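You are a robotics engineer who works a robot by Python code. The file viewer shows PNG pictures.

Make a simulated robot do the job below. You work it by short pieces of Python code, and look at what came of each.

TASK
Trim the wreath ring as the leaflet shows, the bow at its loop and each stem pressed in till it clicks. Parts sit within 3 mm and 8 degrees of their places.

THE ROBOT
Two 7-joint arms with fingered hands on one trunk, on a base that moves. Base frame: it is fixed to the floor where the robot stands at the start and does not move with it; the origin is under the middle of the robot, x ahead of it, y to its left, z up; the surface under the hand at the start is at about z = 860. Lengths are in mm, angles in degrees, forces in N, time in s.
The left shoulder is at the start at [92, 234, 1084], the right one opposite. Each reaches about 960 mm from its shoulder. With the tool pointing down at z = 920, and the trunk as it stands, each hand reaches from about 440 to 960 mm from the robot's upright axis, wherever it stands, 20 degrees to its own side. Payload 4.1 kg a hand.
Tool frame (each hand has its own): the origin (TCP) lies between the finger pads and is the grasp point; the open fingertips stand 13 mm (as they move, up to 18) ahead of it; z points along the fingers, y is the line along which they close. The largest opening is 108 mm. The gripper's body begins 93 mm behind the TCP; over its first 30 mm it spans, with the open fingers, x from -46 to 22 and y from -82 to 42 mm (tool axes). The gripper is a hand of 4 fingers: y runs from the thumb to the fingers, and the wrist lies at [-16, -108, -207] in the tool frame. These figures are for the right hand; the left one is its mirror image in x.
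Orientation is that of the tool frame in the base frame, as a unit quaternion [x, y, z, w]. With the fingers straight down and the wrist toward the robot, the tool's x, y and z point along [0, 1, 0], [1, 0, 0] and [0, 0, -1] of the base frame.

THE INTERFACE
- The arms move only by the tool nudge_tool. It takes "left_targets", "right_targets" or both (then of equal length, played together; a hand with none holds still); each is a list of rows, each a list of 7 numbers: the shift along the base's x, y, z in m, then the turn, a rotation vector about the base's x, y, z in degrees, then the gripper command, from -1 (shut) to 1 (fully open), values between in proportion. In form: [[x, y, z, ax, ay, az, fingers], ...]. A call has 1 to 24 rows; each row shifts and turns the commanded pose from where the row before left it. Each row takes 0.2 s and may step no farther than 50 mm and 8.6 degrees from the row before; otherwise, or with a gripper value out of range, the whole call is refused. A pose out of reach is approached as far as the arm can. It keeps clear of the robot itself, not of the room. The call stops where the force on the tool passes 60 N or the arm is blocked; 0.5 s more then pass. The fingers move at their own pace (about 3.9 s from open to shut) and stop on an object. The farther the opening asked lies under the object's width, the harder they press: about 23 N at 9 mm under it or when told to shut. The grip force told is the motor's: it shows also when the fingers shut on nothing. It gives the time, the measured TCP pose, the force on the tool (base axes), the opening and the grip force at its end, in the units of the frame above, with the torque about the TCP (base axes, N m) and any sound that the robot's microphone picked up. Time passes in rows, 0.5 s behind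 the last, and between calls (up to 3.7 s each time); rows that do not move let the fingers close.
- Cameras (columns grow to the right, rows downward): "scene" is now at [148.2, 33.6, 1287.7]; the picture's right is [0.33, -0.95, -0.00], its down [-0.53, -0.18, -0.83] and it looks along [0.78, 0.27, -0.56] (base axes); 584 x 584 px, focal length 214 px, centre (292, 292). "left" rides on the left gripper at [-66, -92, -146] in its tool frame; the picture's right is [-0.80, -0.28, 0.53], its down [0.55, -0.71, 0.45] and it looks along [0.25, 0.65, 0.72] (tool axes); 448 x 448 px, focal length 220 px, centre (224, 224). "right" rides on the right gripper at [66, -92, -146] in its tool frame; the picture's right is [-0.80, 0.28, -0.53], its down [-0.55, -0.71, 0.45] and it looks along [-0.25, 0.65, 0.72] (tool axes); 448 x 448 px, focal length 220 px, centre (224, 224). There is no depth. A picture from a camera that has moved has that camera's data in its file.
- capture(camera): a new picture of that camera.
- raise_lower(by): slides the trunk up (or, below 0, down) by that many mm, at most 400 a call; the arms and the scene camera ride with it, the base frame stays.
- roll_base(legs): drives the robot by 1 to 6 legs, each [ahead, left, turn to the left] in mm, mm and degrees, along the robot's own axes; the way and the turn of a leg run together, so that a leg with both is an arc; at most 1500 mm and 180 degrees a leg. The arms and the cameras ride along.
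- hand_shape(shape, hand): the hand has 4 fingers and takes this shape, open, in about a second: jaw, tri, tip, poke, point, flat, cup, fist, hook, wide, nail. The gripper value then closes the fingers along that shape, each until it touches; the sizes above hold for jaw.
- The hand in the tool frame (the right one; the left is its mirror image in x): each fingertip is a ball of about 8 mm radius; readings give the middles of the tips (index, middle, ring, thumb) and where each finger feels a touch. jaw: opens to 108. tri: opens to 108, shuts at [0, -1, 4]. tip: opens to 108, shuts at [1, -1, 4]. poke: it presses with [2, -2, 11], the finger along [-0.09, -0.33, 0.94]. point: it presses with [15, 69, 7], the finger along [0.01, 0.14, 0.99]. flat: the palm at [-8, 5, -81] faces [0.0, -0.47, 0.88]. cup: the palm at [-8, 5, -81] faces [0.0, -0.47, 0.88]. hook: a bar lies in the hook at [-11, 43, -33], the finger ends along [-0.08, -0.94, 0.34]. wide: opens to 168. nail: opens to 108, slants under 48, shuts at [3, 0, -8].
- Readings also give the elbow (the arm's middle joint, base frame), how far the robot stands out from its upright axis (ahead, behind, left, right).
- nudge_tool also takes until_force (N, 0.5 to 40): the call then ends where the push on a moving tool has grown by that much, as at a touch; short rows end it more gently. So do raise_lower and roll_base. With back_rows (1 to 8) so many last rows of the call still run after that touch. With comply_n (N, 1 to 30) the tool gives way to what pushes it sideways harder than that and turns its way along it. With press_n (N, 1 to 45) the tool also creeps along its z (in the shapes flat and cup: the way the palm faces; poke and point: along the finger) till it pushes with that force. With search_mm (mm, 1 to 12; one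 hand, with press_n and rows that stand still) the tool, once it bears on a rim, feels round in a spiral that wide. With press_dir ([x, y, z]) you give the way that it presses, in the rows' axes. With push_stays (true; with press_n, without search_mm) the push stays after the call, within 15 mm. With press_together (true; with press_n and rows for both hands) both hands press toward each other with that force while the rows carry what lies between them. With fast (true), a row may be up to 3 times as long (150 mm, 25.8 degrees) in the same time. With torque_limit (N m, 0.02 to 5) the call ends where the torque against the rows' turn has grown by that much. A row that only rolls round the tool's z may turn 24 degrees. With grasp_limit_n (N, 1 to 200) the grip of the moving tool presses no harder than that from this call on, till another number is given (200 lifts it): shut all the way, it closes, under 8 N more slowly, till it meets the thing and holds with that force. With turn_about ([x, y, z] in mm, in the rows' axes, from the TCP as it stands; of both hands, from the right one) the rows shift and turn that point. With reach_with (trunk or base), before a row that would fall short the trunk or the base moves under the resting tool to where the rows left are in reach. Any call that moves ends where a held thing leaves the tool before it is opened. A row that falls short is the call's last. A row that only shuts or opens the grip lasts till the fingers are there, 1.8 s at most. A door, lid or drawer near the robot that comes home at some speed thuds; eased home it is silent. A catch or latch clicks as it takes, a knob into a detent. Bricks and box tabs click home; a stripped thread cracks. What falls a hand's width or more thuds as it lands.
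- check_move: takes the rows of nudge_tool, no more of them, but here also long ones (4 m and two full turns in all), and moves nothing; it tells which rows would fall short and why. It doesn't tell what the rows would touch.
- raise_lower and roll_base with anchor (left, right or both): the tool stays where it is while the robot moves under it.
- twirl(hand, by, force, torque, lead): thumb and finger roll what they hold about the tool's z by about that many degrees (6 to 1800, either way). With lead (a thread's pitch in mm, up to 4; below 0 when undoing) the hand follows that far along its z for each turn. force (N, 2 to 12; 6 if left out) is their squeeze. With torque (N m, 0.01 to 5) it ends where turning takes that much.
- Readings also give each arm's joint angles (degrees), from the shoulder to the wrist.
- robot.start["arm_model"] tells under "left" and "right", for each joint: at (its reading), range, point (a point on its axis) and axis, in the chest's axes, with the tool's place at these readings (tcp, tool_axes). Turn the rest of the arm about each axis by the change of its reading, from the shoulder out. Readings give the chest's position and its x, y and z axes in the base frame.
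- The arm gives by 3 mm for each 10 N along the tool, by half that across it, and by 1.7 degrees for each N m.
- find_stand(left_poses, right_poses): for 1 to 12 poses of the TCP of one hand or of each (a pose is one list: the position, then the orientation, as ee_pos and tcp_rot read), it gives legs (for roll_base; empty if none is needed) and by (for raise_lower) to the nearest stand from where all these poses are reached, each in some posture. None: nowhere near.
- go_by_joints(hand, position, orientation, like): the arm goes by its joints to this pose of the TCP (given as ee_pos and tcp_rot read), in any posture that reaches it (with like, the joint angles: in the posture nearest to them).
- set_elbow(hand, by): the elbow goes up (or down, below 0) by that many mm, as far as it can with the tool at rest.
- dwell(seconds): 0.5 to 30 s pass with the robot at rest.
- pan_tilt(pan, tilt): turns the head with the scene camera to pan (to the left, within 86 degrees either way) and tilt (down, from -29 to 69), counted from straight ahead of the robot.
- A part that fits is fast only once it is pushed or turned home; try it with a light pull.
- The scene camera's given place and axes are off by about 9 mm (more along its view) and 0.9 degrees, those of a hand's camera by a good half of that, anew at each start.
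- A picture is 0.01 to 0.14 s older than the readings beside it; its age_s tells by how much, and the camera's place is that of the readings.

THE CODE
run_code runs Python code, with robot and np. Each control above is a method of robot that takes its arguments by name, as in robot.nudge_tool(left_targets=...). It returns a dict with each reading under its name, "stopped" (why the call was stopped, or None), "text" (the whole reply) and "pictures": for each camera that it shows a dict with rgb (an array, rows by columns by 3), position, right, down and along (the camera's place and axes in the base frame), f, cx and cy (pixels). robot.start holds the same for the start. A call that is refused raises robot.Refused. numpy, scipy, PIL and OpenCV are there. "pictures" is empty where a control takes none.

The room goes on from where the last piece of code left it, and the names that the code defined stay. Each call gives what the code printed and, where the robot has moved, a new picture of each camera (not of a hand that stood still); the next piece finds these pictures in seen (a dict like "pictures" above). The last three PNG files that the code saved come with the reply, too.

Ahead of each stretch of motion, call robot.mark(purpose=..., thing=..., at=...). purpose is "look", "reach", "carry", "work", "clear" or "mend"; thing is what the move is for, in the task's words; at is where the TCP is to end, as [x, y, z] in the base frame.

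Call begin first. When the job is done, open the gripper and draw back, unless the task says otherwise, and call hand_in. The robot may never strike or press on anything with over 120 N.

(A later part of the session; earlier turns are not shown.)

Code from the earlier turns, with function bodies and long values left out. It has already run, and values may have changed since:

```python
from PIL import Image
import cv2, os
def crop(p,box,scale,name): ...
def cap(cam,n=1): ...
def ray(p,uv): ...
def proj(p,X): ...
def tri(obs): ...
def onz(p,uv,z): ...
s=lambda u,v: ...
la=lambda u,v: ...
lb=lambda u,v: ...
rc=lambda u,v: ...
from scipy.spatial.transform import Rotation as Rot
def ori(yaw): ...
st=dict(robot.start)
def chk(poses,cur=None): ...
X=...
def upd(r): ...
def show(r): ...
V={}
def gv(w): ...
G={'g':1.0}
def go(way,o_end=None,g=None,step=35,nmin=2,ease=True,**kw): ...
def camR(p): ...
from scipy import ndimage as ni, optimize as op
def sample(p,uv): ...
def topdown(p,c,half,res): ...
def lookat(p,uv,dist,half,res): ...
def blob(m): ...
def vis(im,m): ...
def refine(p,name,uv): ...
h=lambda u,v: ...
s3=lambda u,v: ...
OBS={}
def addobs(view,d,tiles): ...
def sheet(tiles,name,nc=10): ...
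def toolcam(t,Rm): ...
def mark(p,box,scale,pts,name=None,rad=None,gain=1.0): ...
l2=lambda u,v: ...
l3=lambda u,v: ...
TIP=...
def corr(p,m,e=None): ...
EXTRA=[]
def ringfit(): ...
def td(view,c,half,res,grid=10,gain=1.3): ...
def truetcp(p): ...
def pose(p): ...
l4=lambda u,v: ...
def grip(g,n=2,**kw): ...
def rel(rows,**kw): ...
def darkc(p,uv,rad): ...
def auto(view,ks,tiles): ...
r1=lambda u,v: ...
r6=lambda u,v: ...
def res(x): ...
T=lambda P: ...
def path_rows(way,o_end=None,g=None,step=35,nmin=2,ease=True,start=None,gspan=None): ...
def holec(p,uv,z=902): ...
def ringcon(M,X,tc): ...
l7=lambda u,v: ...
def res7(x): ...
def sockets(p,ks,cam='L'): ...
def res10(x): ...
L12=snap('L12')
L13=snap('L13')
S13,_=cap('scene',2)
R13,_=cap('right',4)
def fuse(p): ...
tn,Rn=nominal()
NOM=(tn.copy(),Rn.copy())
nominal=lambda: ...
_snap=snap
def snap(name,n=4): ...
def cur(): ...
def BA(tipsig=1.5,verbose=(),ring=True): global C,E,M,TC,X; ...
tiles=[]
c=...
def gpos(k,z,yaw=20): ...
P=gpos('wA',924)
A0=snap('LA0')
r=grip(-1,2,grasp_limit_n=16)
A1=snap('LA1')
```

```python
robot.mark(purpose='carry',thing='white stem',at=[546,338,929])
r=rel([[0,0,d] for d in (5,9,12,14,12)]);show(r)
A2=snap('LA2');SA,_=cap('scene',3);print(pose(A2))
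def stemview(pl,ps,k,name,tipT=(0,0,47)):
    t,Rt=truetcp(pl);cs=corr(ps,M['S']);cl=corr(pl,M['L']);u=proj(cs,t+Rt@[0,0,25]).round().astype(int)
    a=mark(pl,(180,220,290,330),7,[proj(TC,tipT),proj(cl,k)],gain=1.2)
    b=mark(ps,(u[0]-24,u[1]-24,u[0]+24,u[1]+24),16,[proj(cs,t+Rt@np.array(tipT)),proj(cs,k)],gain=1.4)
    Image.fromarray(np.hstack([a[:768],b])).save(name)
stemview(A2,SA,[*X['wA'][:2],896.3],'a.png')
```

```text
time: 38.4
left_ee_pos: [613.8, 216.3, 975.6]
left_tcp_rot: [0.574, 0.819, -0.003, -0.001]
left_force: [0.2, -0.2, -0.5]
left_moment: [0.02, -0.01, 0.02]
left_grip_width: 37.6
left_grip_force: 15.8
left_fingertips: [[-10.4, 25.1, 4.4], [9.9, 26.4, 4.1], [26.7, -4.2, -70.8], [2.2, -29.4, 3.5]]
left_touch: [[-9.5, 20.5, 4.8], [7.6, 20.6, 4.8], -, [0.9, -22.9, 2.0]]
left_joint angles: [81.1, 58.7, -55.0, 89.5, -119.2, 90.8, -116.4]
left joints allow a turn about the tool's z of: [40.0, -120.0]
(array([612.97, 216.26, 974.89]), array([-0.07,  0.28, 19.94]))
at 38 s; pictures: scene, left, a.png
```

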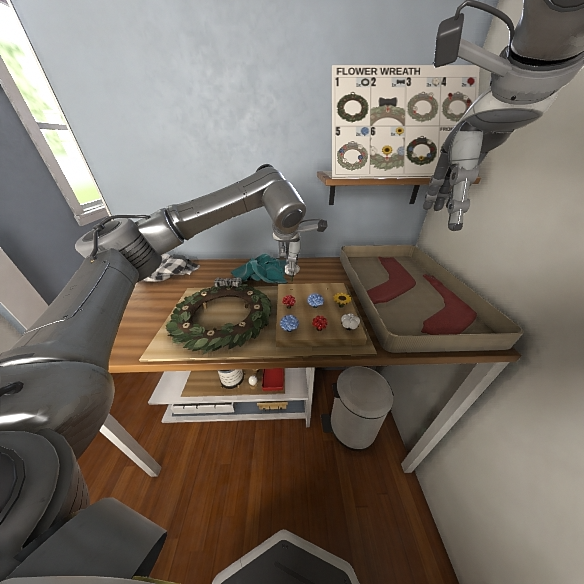

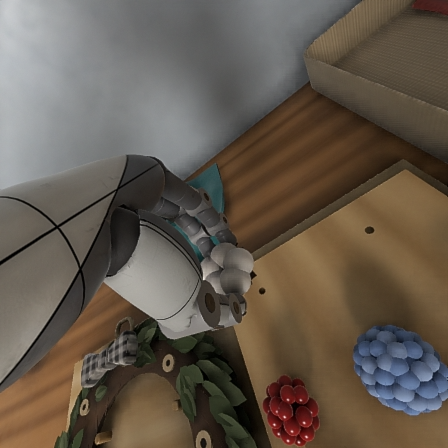

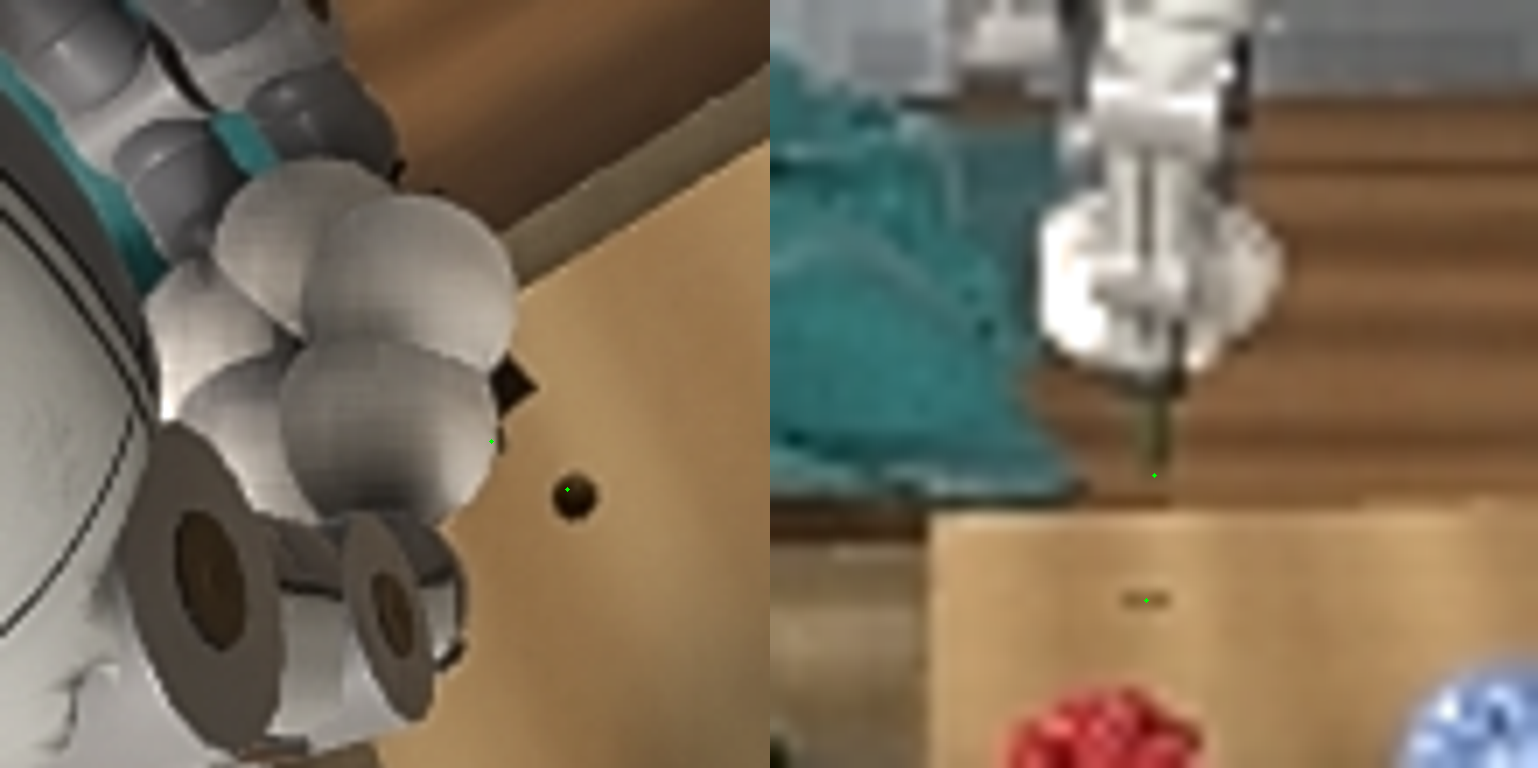

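```python
for p in (A0,A1): print(sockets(p,['s1','qh_bow']))
print(sockets(A2,['s1','s2','s7','qh_bow']))
c=corr(A2,M['L']);print('hole',onz(c,holec(c,(180+575/7,220+497/7),896.3),896.3))
tipT=np.array([-0.2,-0.3,46.5]);Sx=X['s1']+[-0.6,-0.8,0]
tg=Sx-ori(20).apply(tipT);tg[2]=953
r=go([[575,290,978],tg+[1,-3,16],tg],ori(20),step=32);show(r)
A3=snap('LA3');SA3,_=cap('scene',3);print(pose(A3),tg,sockets(A3,['s2']))
stemview(A3,SA3,Sx,'a.png',tipT)
```

```text
{'s1': array([-0.39, -1.44]), 'qh_bow': array([-0.73, -0.41])}
{'s1': array([-0.45, -1.71]), 'qh_bow': array([-0.49, -0.48])}
{'s1': array([-1.14, -2.12]), 's2': array([-3.53, -1.7 ]), 's7': array([ 0.31, -1.87]), 'qh_bow': array([-1.29, -0.98])}
hole [612.11 217.42 896.3 ]
time: 40.3
left_ee_pos: [548.9, 338.1, 955.4]
left_tcp_rot: [0.575, 0.818, -0.002, 0.0]
left_force: [0.4, 0.7, 0.2]
left_moment: [-0.01, 0.04, -0.01]
left_grip_width: 37.6
left_grip_force: 15.8
left_fingertips: [[-10.4, 25.1, 4.4], [9.9, 26.4, 4.1], [26.7, -4.2, -70.8], [2.7, -28.3, 3.4]]
left_touch: [[-8.7, 19.9, 5.2], [7.9, 20.9, 3.7], -, [1.5, -23.0, 1.7]]
left_joint angles: [70.5, 78.3, -51.7, 101.8, -113.2, 82.4, -120.6]
left joints allow a turn about the tool's z of: [40.0, -320.0]
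(array([547.86, 338.58, 954.13]), array([-0.02,  0.15, 19.85])) [545.56 337.25 953.  ] {'s2': array([-0.88, -0.32])}
at 40 s; pictures: scene, left, a.png
```

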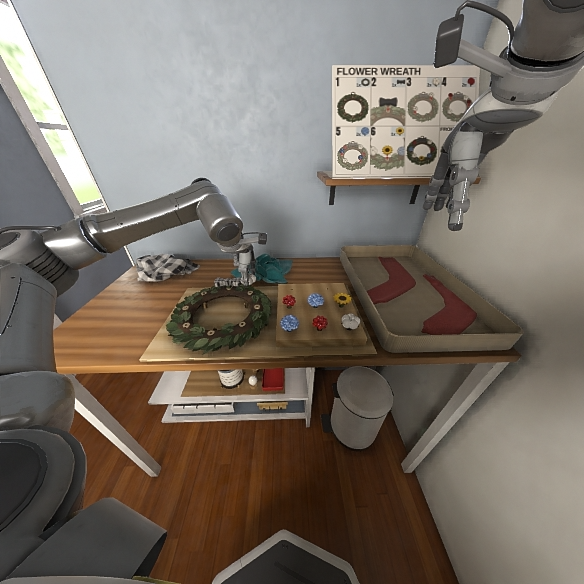

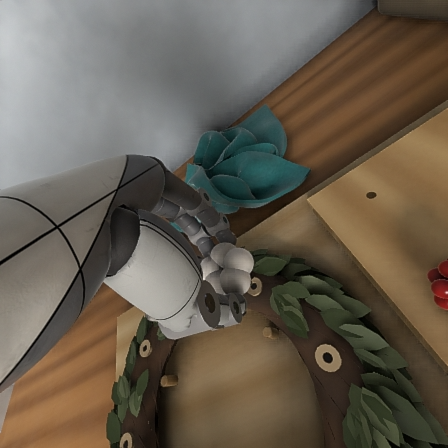

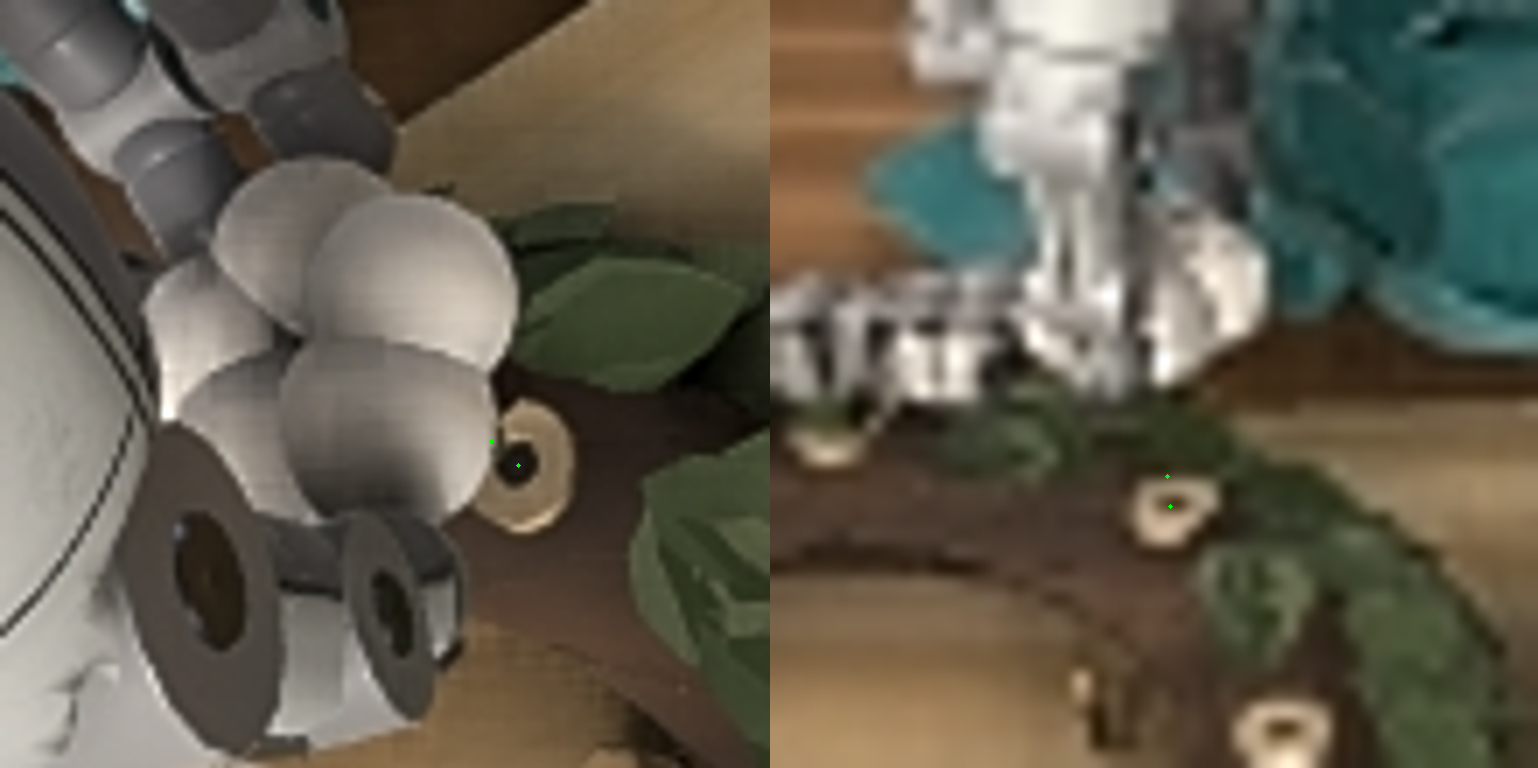

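```python
g7=lambda u,v:np.array((180+u/7,220+v/7))
def offset(p,uvh,tipT,z=902.1):
    c=corr(p,M['L']);t,Rt=truetcp(p);return onz(c,uvh,z)-(t+Rt@tipT)
tipT=onz(TC,g7(485,439),46);print(tipT)
d=offset(A3,g7(517,461),tipT);print(d)
robot.mark(purpose='work',thing='white stem',at=[546,337,929])
r=rel([[d[0]*.6,d[1]*.6,-1.5],[d[0]*.4,d[1]*.4,-2.5]])
A4=snap('LA4');print(pose(A4))
r=rel([[0,0,0]]*3,press_n=12,search_mm=3,press_dir=[0,0,-1]);show(r)
A5=snap('LA5');print(pose(A5))
Image.fromarray(np.hstack([mark(p,(180,220,290,330),7,[],gain=1.2) for p in (A4,A5)])).save('a.png')
```

```text
[ 0.33  0.13 46.  ]
[-1.8  -1.87 -6.03]
(array([544.34, 337.36, 949.3 ]), array([-0.1 ,  0.2 , 19.95]))
time: 44.0
left_ee_pos: [545.6, 336.5, 928.6]
left_tcp_rot: [0.575, 0.818, -0.001, 0.001]
left_force: [0.2, -0.2, 3.3]
left_mean force: [0.86, 0.44, 3.22]
left_moment: [-0.01, 0.11, 0.04]
left_grip_width: 37.7
left_grip_force: 15.7
left_fingertips: [[-10.4, 25.1, 4.4], [9.9, 26.4, 4.1], [26.7, -4.2, -70.8], [1.6, -28.7, 2.3]]
left_touch: [[-9.5, 19.6, 3.8], [7.1, 21.0, 3.4], -, [0.7, -23.3, 2.2]]
left_joint angles: [68.2, 78.0, -52.5, 102.9, -115.1, 80.3, -118.8]
left joints allow a turn about the tool's z of: [40.0, -320.0]
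the left tool went since the first touch: [1.0, 0.5, -1.0]
heard: snap
stopped in row 3 (left hand): it sank and bears again, or is held from two sides; the commanded pose is now the measured one
(array([545.85, 336.85, 928.25]), array([-0.25,  0.09, 19.85]))
at 44 s; pictures: scene, left, a.png
```

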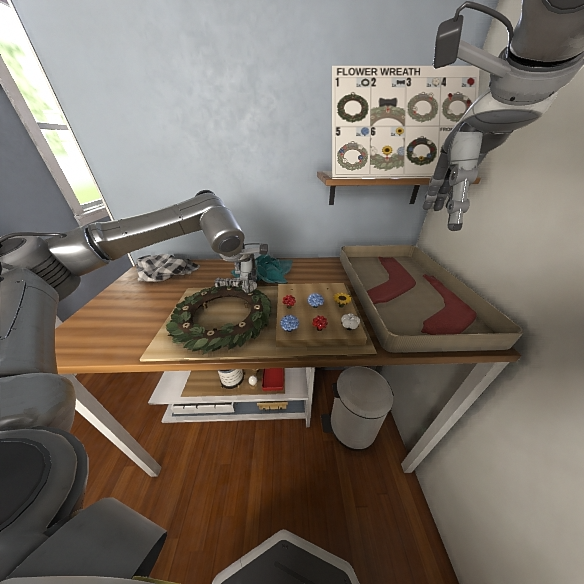

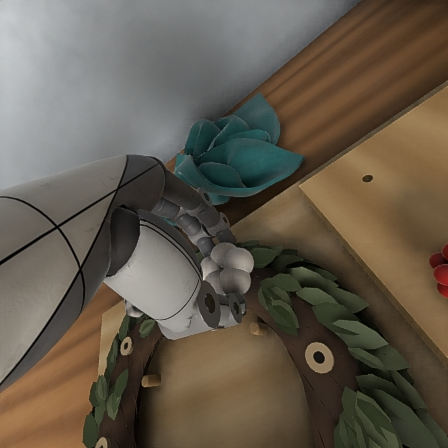

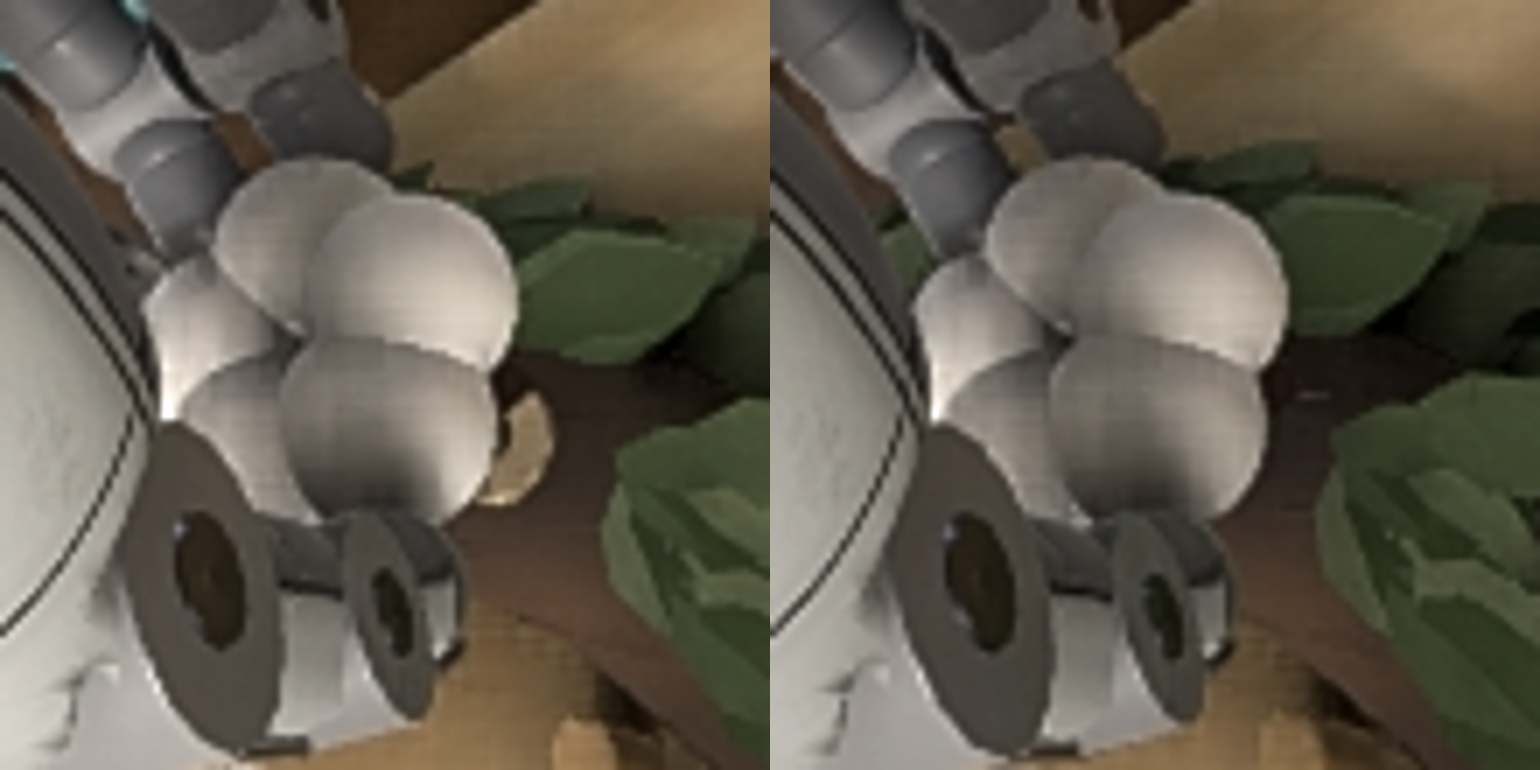

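```python
def pull():
    r=rel([[0,0,1.6],[0,0,1.6],[0,0,0],[0,0,0],[0,0,0]])
    print('pull',r['left_ee_pos'],r.get('left_mean force'),[l for l in r['text'].split('\n') if 'heard' in l or 'stopped' in l]);return r
def brief(r): print(r['time'],r['left_ee_pos'],r['left_force'],r['left_grip_width'],[l for l in r['text'].split('\n') if 'heard' in l or 'stopped' in l or 'short' in l or 'touch' in l])
r=pull();A6=snap('LA6');print(sockets(A5,['s2']),sockets(A6,['s2']))
P=gpos('wB',924,10)
print(chk([([545,337,975],20),(P+[0,0,45],10),(P,10),(P+[0,0,75],10),([354,424,995],10),([354,424,926],10)])['text'])
Image.fromarray(np.hstack([mark(p,(200,220,350,370),5,[],gain=1.2) for p in (A5,A6)])).save('a.png')
```

```text
pull [545.0, 336.8, 930.6] [-0.34, -0.16, -1.25] []
{'s2': array([-2.83, -1.46])} {'s2': array([-2.91, -1.22])}
every row is in reach
left fingertips at the last pose, as now bent (base frame): [[382.0, 419.0, 922.0], [380.0, 438.0, 922.0], [347.0, 451.0, 997.0], [328.0, 422.0, 923.0]]
at 46 s; pictures: scene, a.png
```

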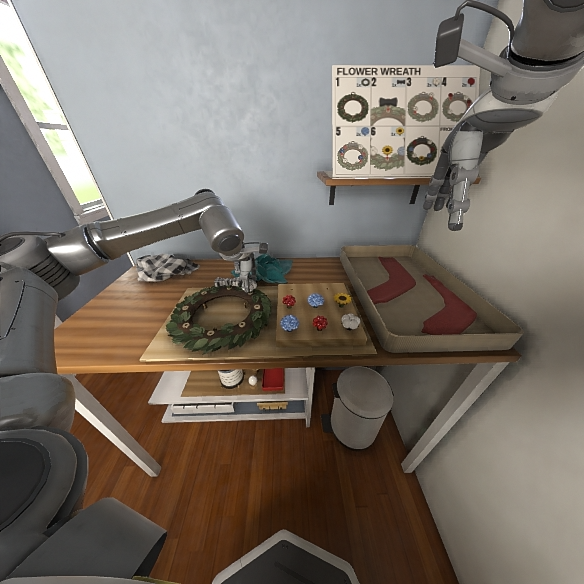

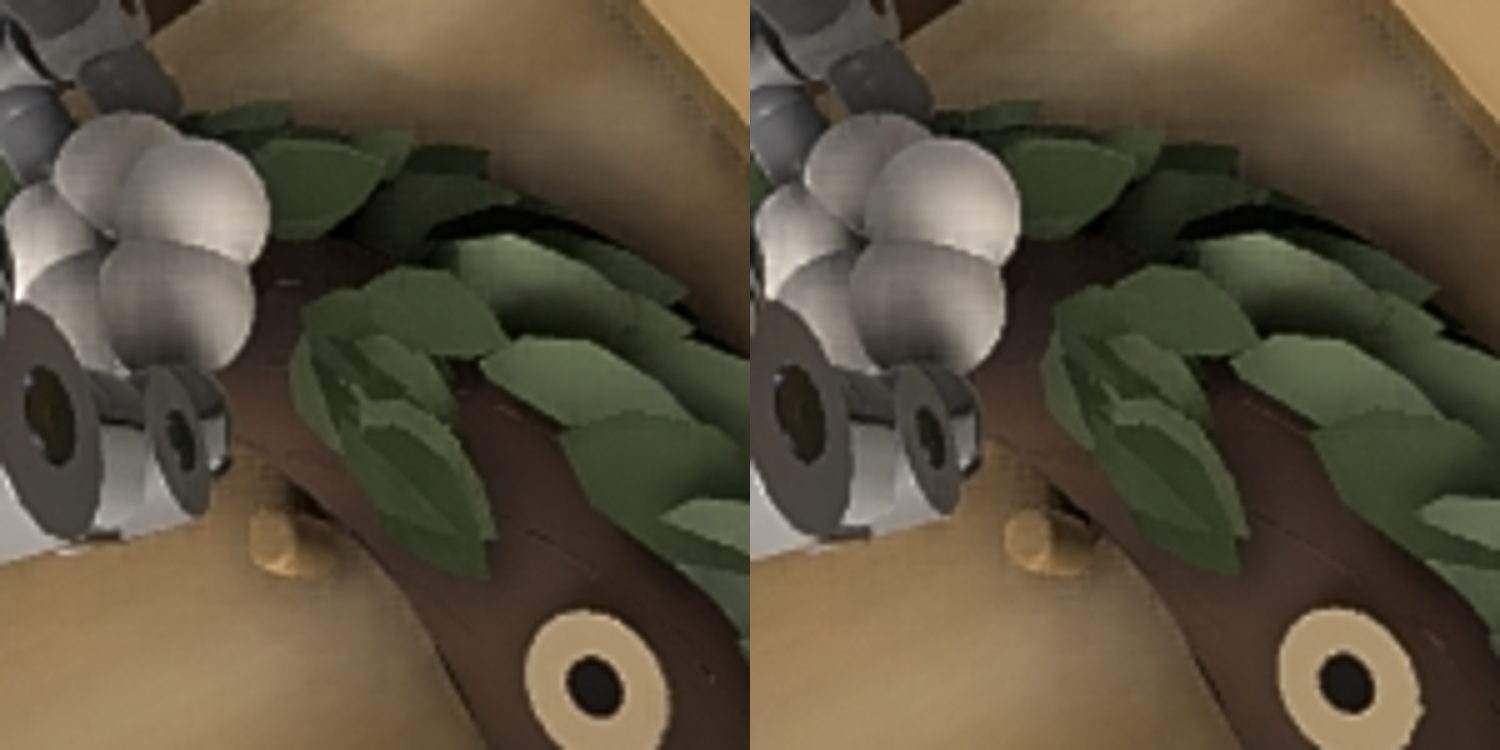

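```python
def release(thing,w=68,up=44):
    t=np.array(st['left_ee_pos'])
    robot.mark(purpose='clear',thing=thing,at=[float(t[0]),float(t[1]),float(t[2]+up-2)])
    g0=G['g'];G['g']=g=gv(w)
    rows=[[0,0,-0.002,0,0,0,g0],[0,0,0,0,0,0,g]]+[[0,0,up*f/1000,0,0,0,g] for f in (0.14,0.36,0.5)]
    r=upd(robot.nudge_tool(left_targets=rows));brief(r);return r
release('white stem',68)
A7=snap('LA7')
robot.mark(purpose='reach',thing='second white stem',at=P.tolist())
r=go([[535,290,982],P+[5,35,56],P+[0,3,42]],ori(10),gv(68),step=45);brief(r)
B0=snap('LB0');print(pose(B0))
tiles=[];auto('LB0',['wB','rB'],tiles);sheet(tiles,'b.png',2)
c=corr(B0,M['L']);print('wB seen',onz(c,OBS[('LB0','wB')],X['wB'][2]),X['wB'])
```

```text
48.4 [547.8, 337.2, 972.4] [1.0, -0.2, 0.7] 67.9 []
51.6 [487.2, 17.1, 967.2] [-0.2, -0.5, 0.0] 67.9 []
(array([487.46,  17.01, 967.41]), array([0.18, 0.14, 9.98]))
wB seen [488.1   14.29 921.97] [487.79  14.84 921.97]
at 52 s; pictures: scene, left, b.png
```

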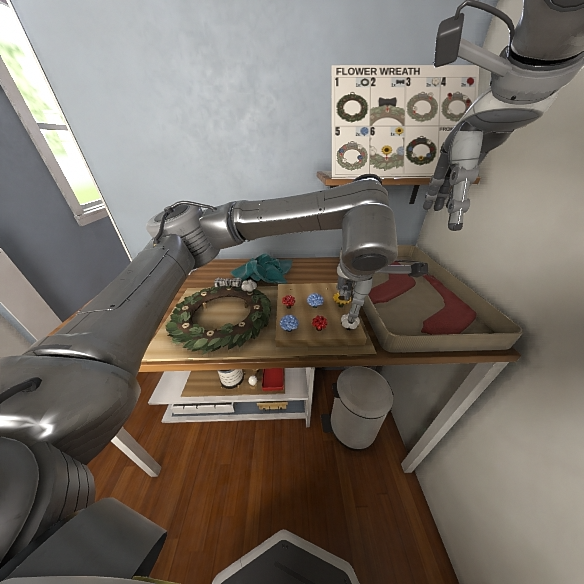

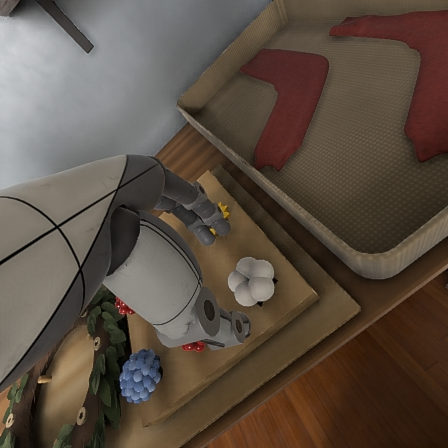

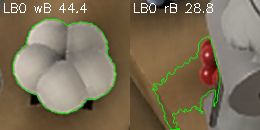

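```python
OBS.pop(('LB0','rB'))
P=gpos('wB',924,10)+[0,-0.3,0]
r=go([P+[0,0,25],P],ori(10),step=16);brief(r)
B1=snap('LB1');print(pose(B1))
r=grip(-1,2,grasp_limit_n=16);brief(r)
B2=snap('LB2');print(pose(B2))
if 33<r['left_grip_width']<45:
    robot.mark(purpose='carry',thing='second white stem',at=[354,424,929])
    r=rel([[0,0,d] for d in (5,9,13,16,16,12)]);brief(r)
B3=snap('LB3');SB,_=cap('scene',3);print(pose(B3))
Image.fromarray(np.hstack([mark(p,(180,220,290,330),7,[proj(corr(p,M['L']),X['wB'])],gain=1.2) for p in (B1,B2)])).save('a.png')
stemview(B3,SB,[*X['wB'][:2],896.3],'b.png',(0,0,46))
```

```text
52.9 [489.1, 15.2, 923.5] [0.5, -0.5, 0.0] 67.9 []
(array([489.09,  14.58, 923.6 ]), array([ 0.06, -0.2 ,  9.98]))
55.2 [488.9, 15.4, 923.9] [0.5, -0.6, 0.2] 38.8 ['left_touch: [[-7.1, 21.7, 3.6], [8.5, 21.0, 3.4], -, [1.6, -22.5, 2.7]]']
(array([488.96,  14.72, 924.  ]), array([-0.05, -0.29, 10.  ]))
56.9 [486.9, 15.8, 995.8] [-1.0, 0.0, -0.2] 38.0 ['left_touch: [[-7.7, 20.0, 4.0], [7.0, 20.8, 3.5], -, [2.0, -23.2, 3.0]]']
(array([487.1 ,  15.96, 995.81]), array([-0.08, -0.28, 10.06]))
at 57 s; pictures: scene, left, a.png, b.png
```

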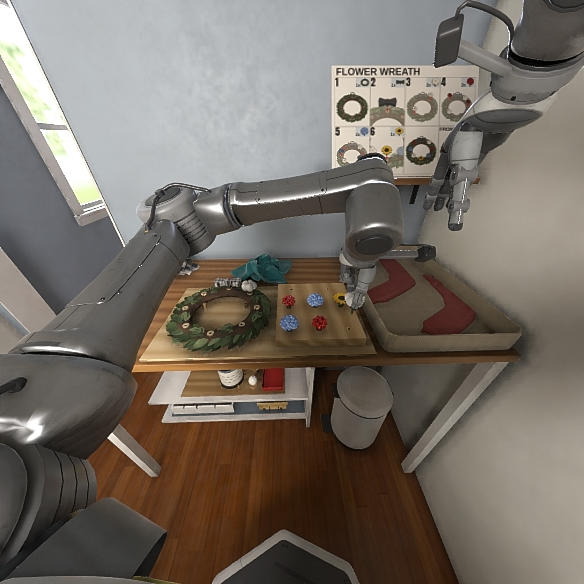

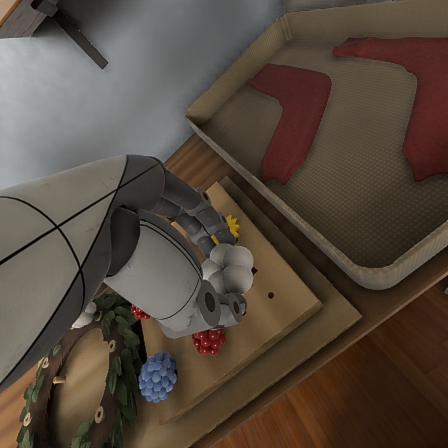

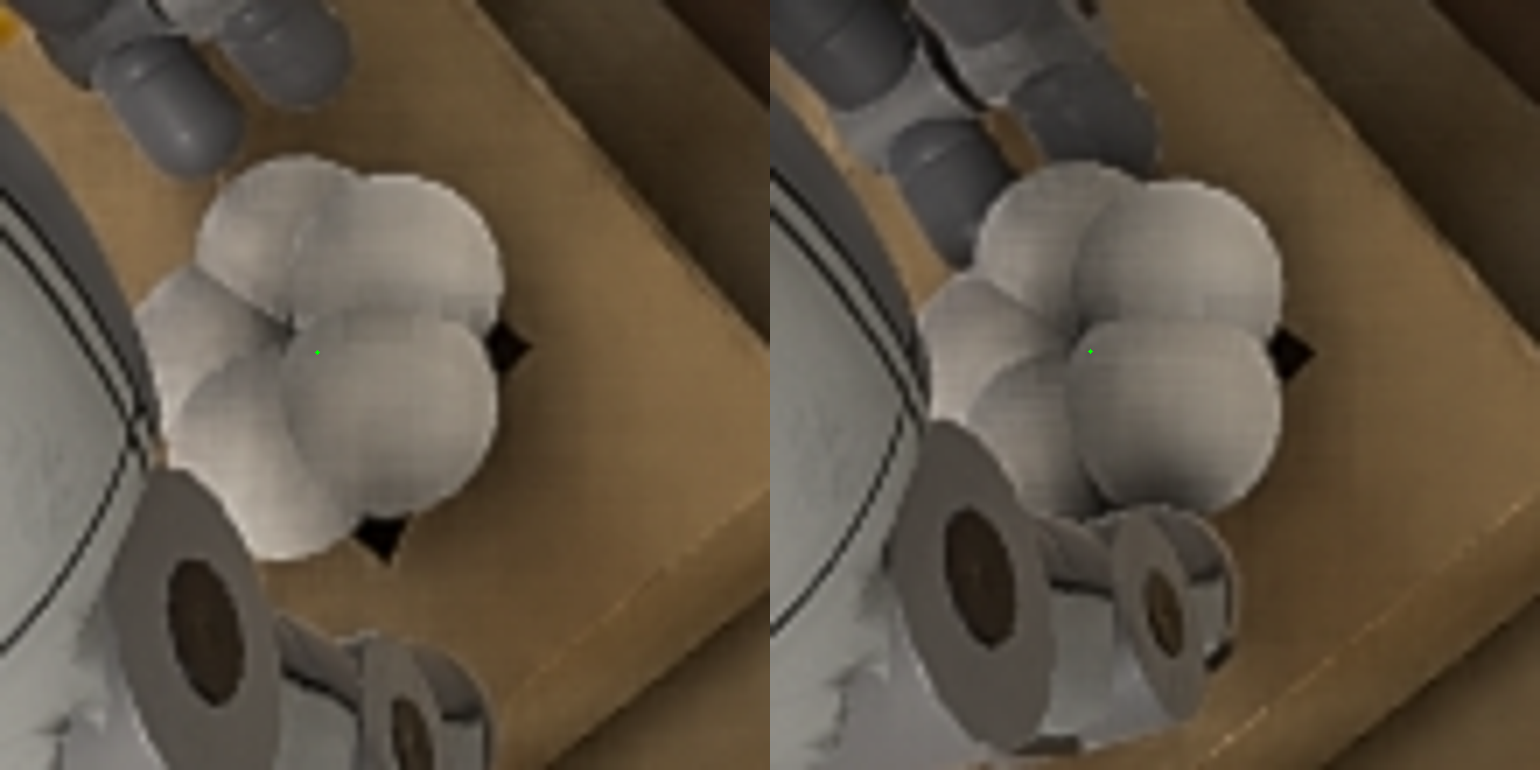

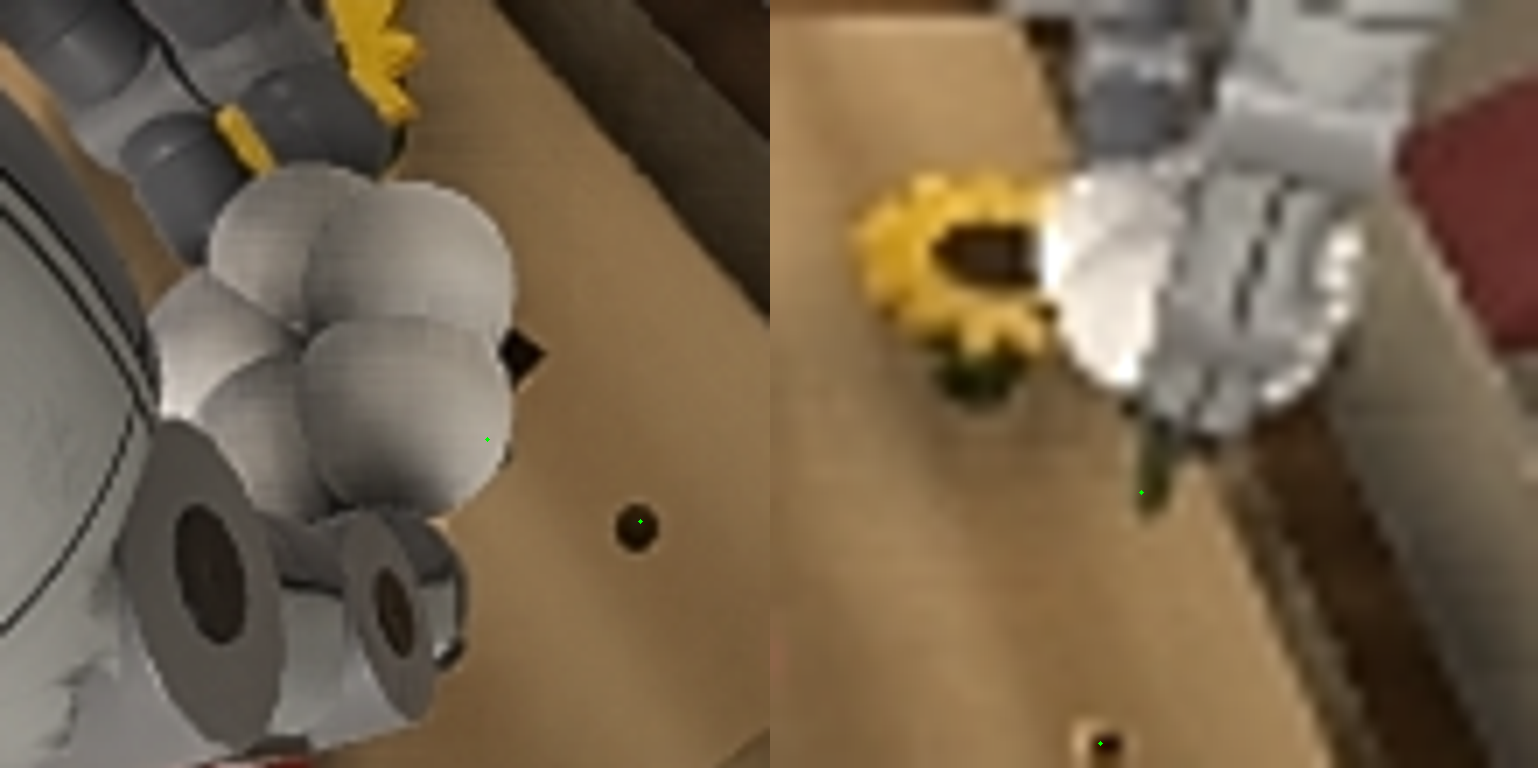

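```python
tipT=onz(TC,g7(492,449),47);print(tipT)
print(sockets(A7,['s2','s7']),sockets(B3,['s2','s3','s6','s7']))
Sx=X['s5']+[0,0.5,0];tg=Sx-ori(10).apply(tipT);tg[2]=960
r=go([[425,205,997],tg+[12,-38,24],tg+[1,-3,10],tg],ori(10),step=45);brief(r)
B4=snap('LB4');SB4,_=cap('scene',3);print(pose(B4),tg)
stemview(B4,SB4,Sx,'a.png',tipT)
```

```text
[ 0.26 -1.17 47.  ]
{'s2': array([-1.67, -1.49]), 's7': array([ 1.24, -1.13])} {'s2': array([-2.76,  1.1 ]), 's3': array([-2.99,  2.29]), 's6': array([-1.48,  2.22]), 's7': array([-1.12,  1.41])}
60.8 [356.6, 421.7, 957.4] [0.4, -0.4, 0.3] 38.7 ['left_touch: [[-7.1, 20.6, 4.3], [6.8, 20.5, 3.7], -, [1.8, -23.2, 2.6]]']
(array([356.21, 421.82, 957.65]), array([0.  , 0.1 , 9.96])) [355.62 424.2  960.  ]
at 61 s; pictures: scene, left, a.png
```

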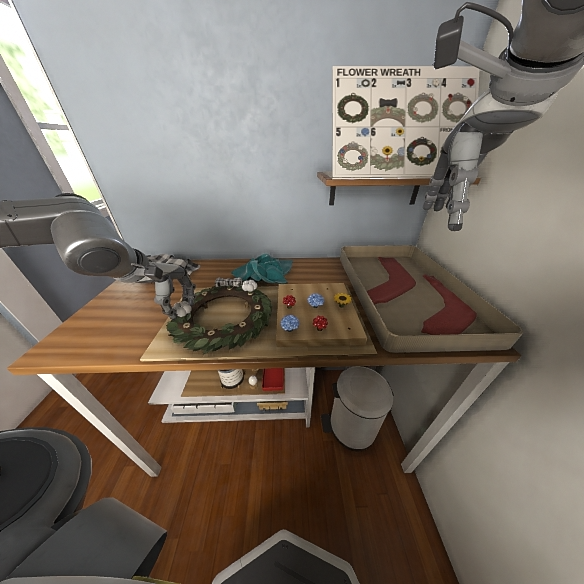

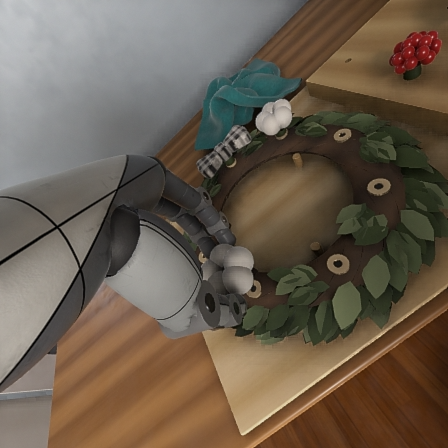

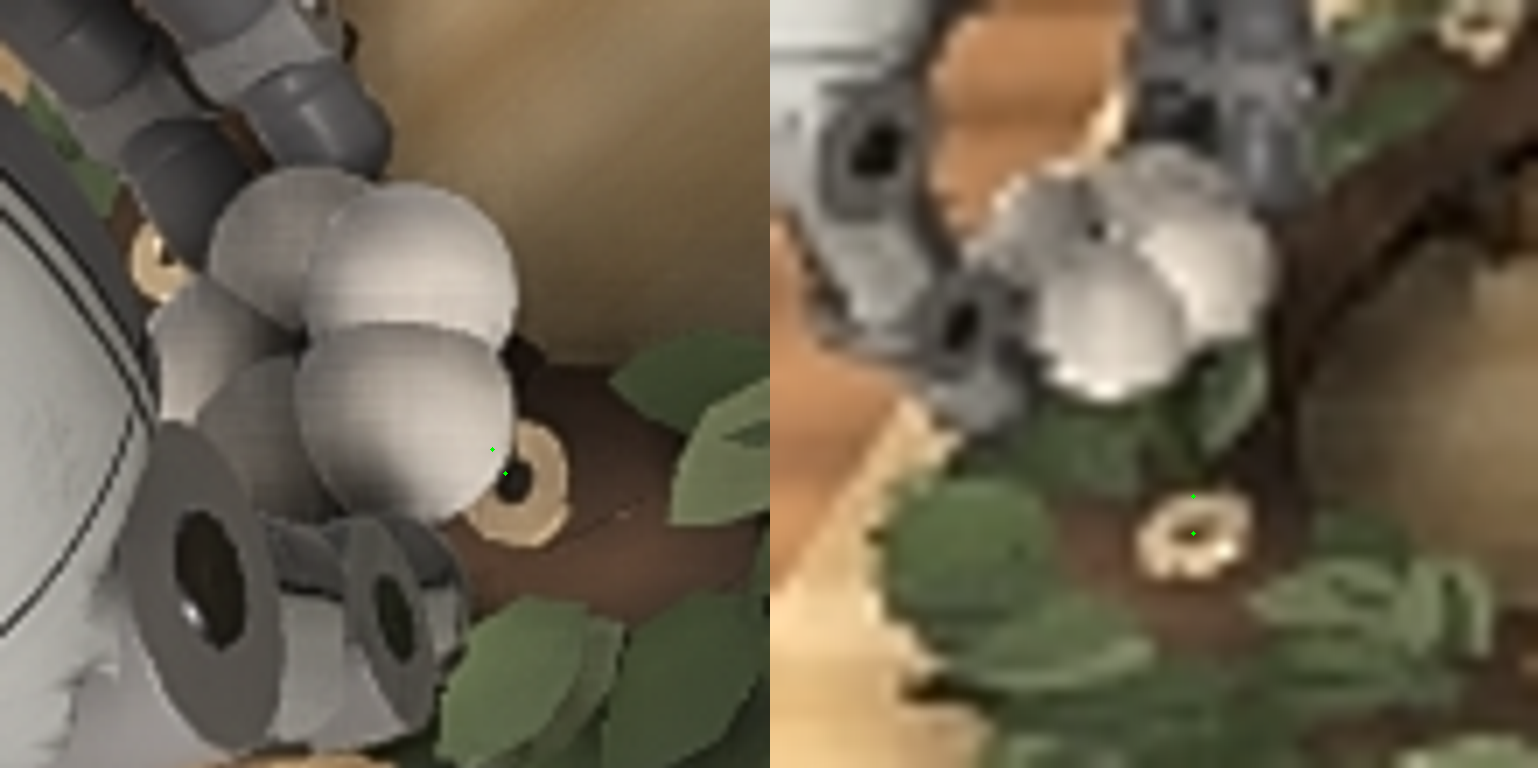

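```python
tipT=onz(TC,g7(492,451),47)
d=offset(B4,g7(513,481),tipT);print(d,sockets(B4,['s2','s3','s4']))
def insert(d,thing,name,force=12):
    t=np.array(st['left_ee_pos'])+d+[0,0,-20]
    robot.mark(purpose='work',thing=thing,at=t.tolist())
    dz=d[2]+1.5
    r=rel([[d[0]*.65,d[1]*.65,dz*.45],[d[0]*.35,d[1]*.35,dz*.55]]);brief(r)
    a=snap(name+'a')
    r=rel([[0,0,0]]*3,press_n=force,search_mm=3,press_dir=[0,0,-1]);brief(r)
    b=snap(name+'b');print(pose(a),pose(b))
    Image.fromarray(np.hstack([mark(p,(180,220,290,330),7,[],gain=1.2) for p in (a,b)])).save('a.png')
    return r
r=insert(d,'second white stem','LB5')
```

```text
[-1.74  1.34 -8.55] {'s2': array([-3.66, -2.07]), 's3': array([-3.15, -1.  ]), 's4': array([-2.57, -0.39])}
61.7 [355.4, 423.8, 951.3] [0.8, -0.4, -0.8] 38.8 ['left_touch: [[-6.5, 21.4, 3.9], [6.7, 21.3, 3.8], -, [1.6, -23.1, 3.6]]']
64.8 [355.5, 424.3, 929.3] [0.1, -0.8, 2.6] 38.3 ['left_touch: [[-8.3, 20.9, 4.4], [6.9, 21.8, 4.5], -, [1.9, -23.0, 3.0]]', 'the left tool went since the first touch: [0.7, 1.4, -1.0]', 'heard: snap', 'stopped in row 3 (left hand): it sank and bears again, or is held from two sides; the commanded pose is now the measured one']
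(array([355.08, 423.83, 951.09]), array([0.05, 0.15, 9.89])) (array([355.05, 424.65, 929.28]), array([-0.02,  0.19, 10.11]))
at 65 s; pictures: scene, left, a.png
```

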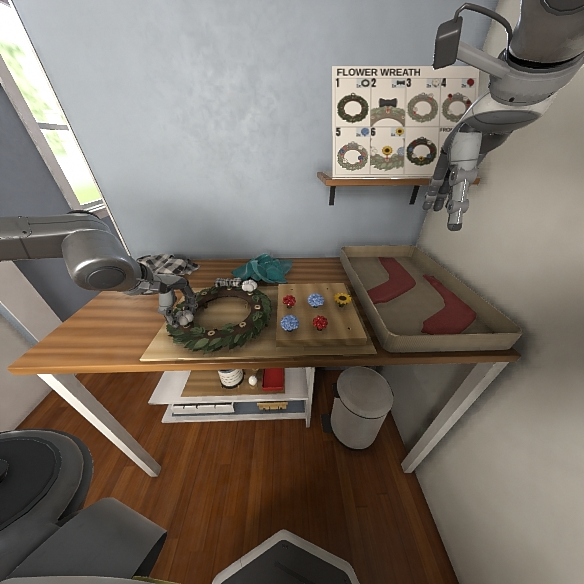

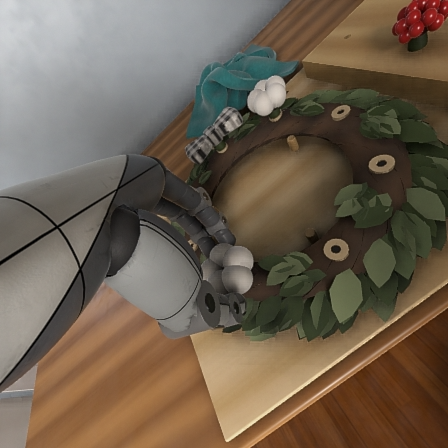

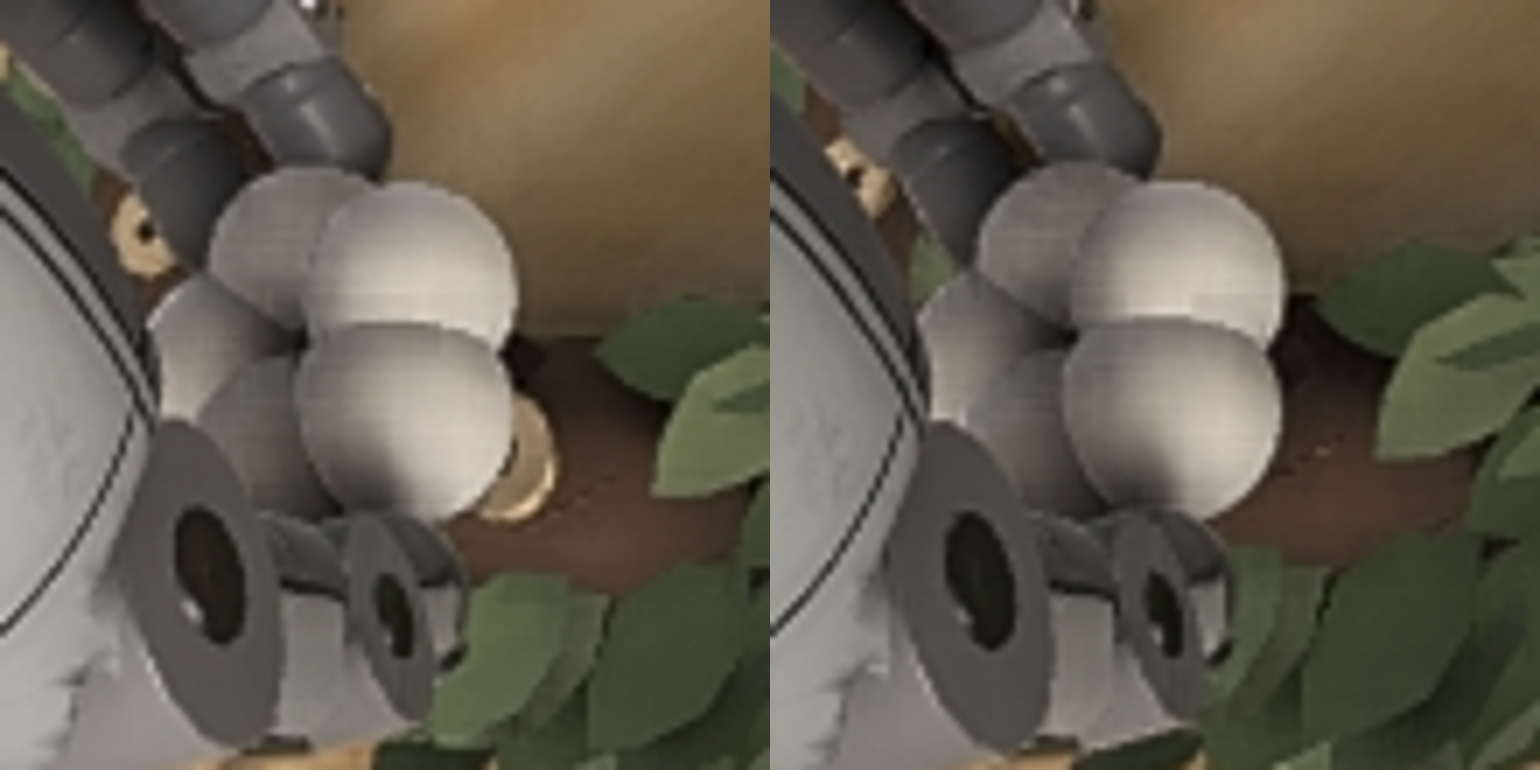

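```python
r=pull()
assert r['left_mean force'][2]<-0.5
release('second white stem',64)
B6=snap('LB6')
P=gpos('rA',923,15)
robot.mark(purpose='reach',thing='red berry stem',at=P.tolist())
r=go([[385,382,982],P+[-20,28,55],P+[-2,3,42]],ori(15),gv(60),step=45);brief(r)
C0=snap('LC0');print(pose(C0))
tiles=[];auto('LC0',['rA','bB'],tiles);auto('LB6',['rA'],tiles);auto('LB4',['rA'],tiles);sheet(tiles,'b.png',4)
c=corr(C0,M['L']);print('rA seen',onz(c,OBS[('LC0','rA')],X['rA'][2]),X['rA'],tri([(corr(V[v],M['L']),OBS[(v,'rA')]) for v in ('LC0','LB6','LB4','L3')]))
print(sockets(B6,['s2','s3','s4']))
crop(B6,(180,20,448,340),4,'a.png')
```

```text
pull [357.0, 424.5, 931.1] [-0.11, -0.36, -1.8] []
68.8 [355.9, 424.7, 971.5] [0.1, 0.1, 0.1] 63.1 []
71.2 [519.7, 196.3, 968.2] [0.1, 1.0, -0.5] 60.2 []
(array([519.2 , 196.  , 967.81]), array([ 0.29, -0.09, 14.74]))
rA seen [519.79 193.79 920.51] [520.5  193.81 920.51] (array([519.89, 193.97, 920.67]), [0.3, 1.3, 1.1, 0.1])
{'s2': array([-2.63,  0.29]), 's3': array([-2.08,  0.44]), 's4': array([-1.57,  0.54])}
at 71 s; pictures: scene, left, b.png, a.png
```

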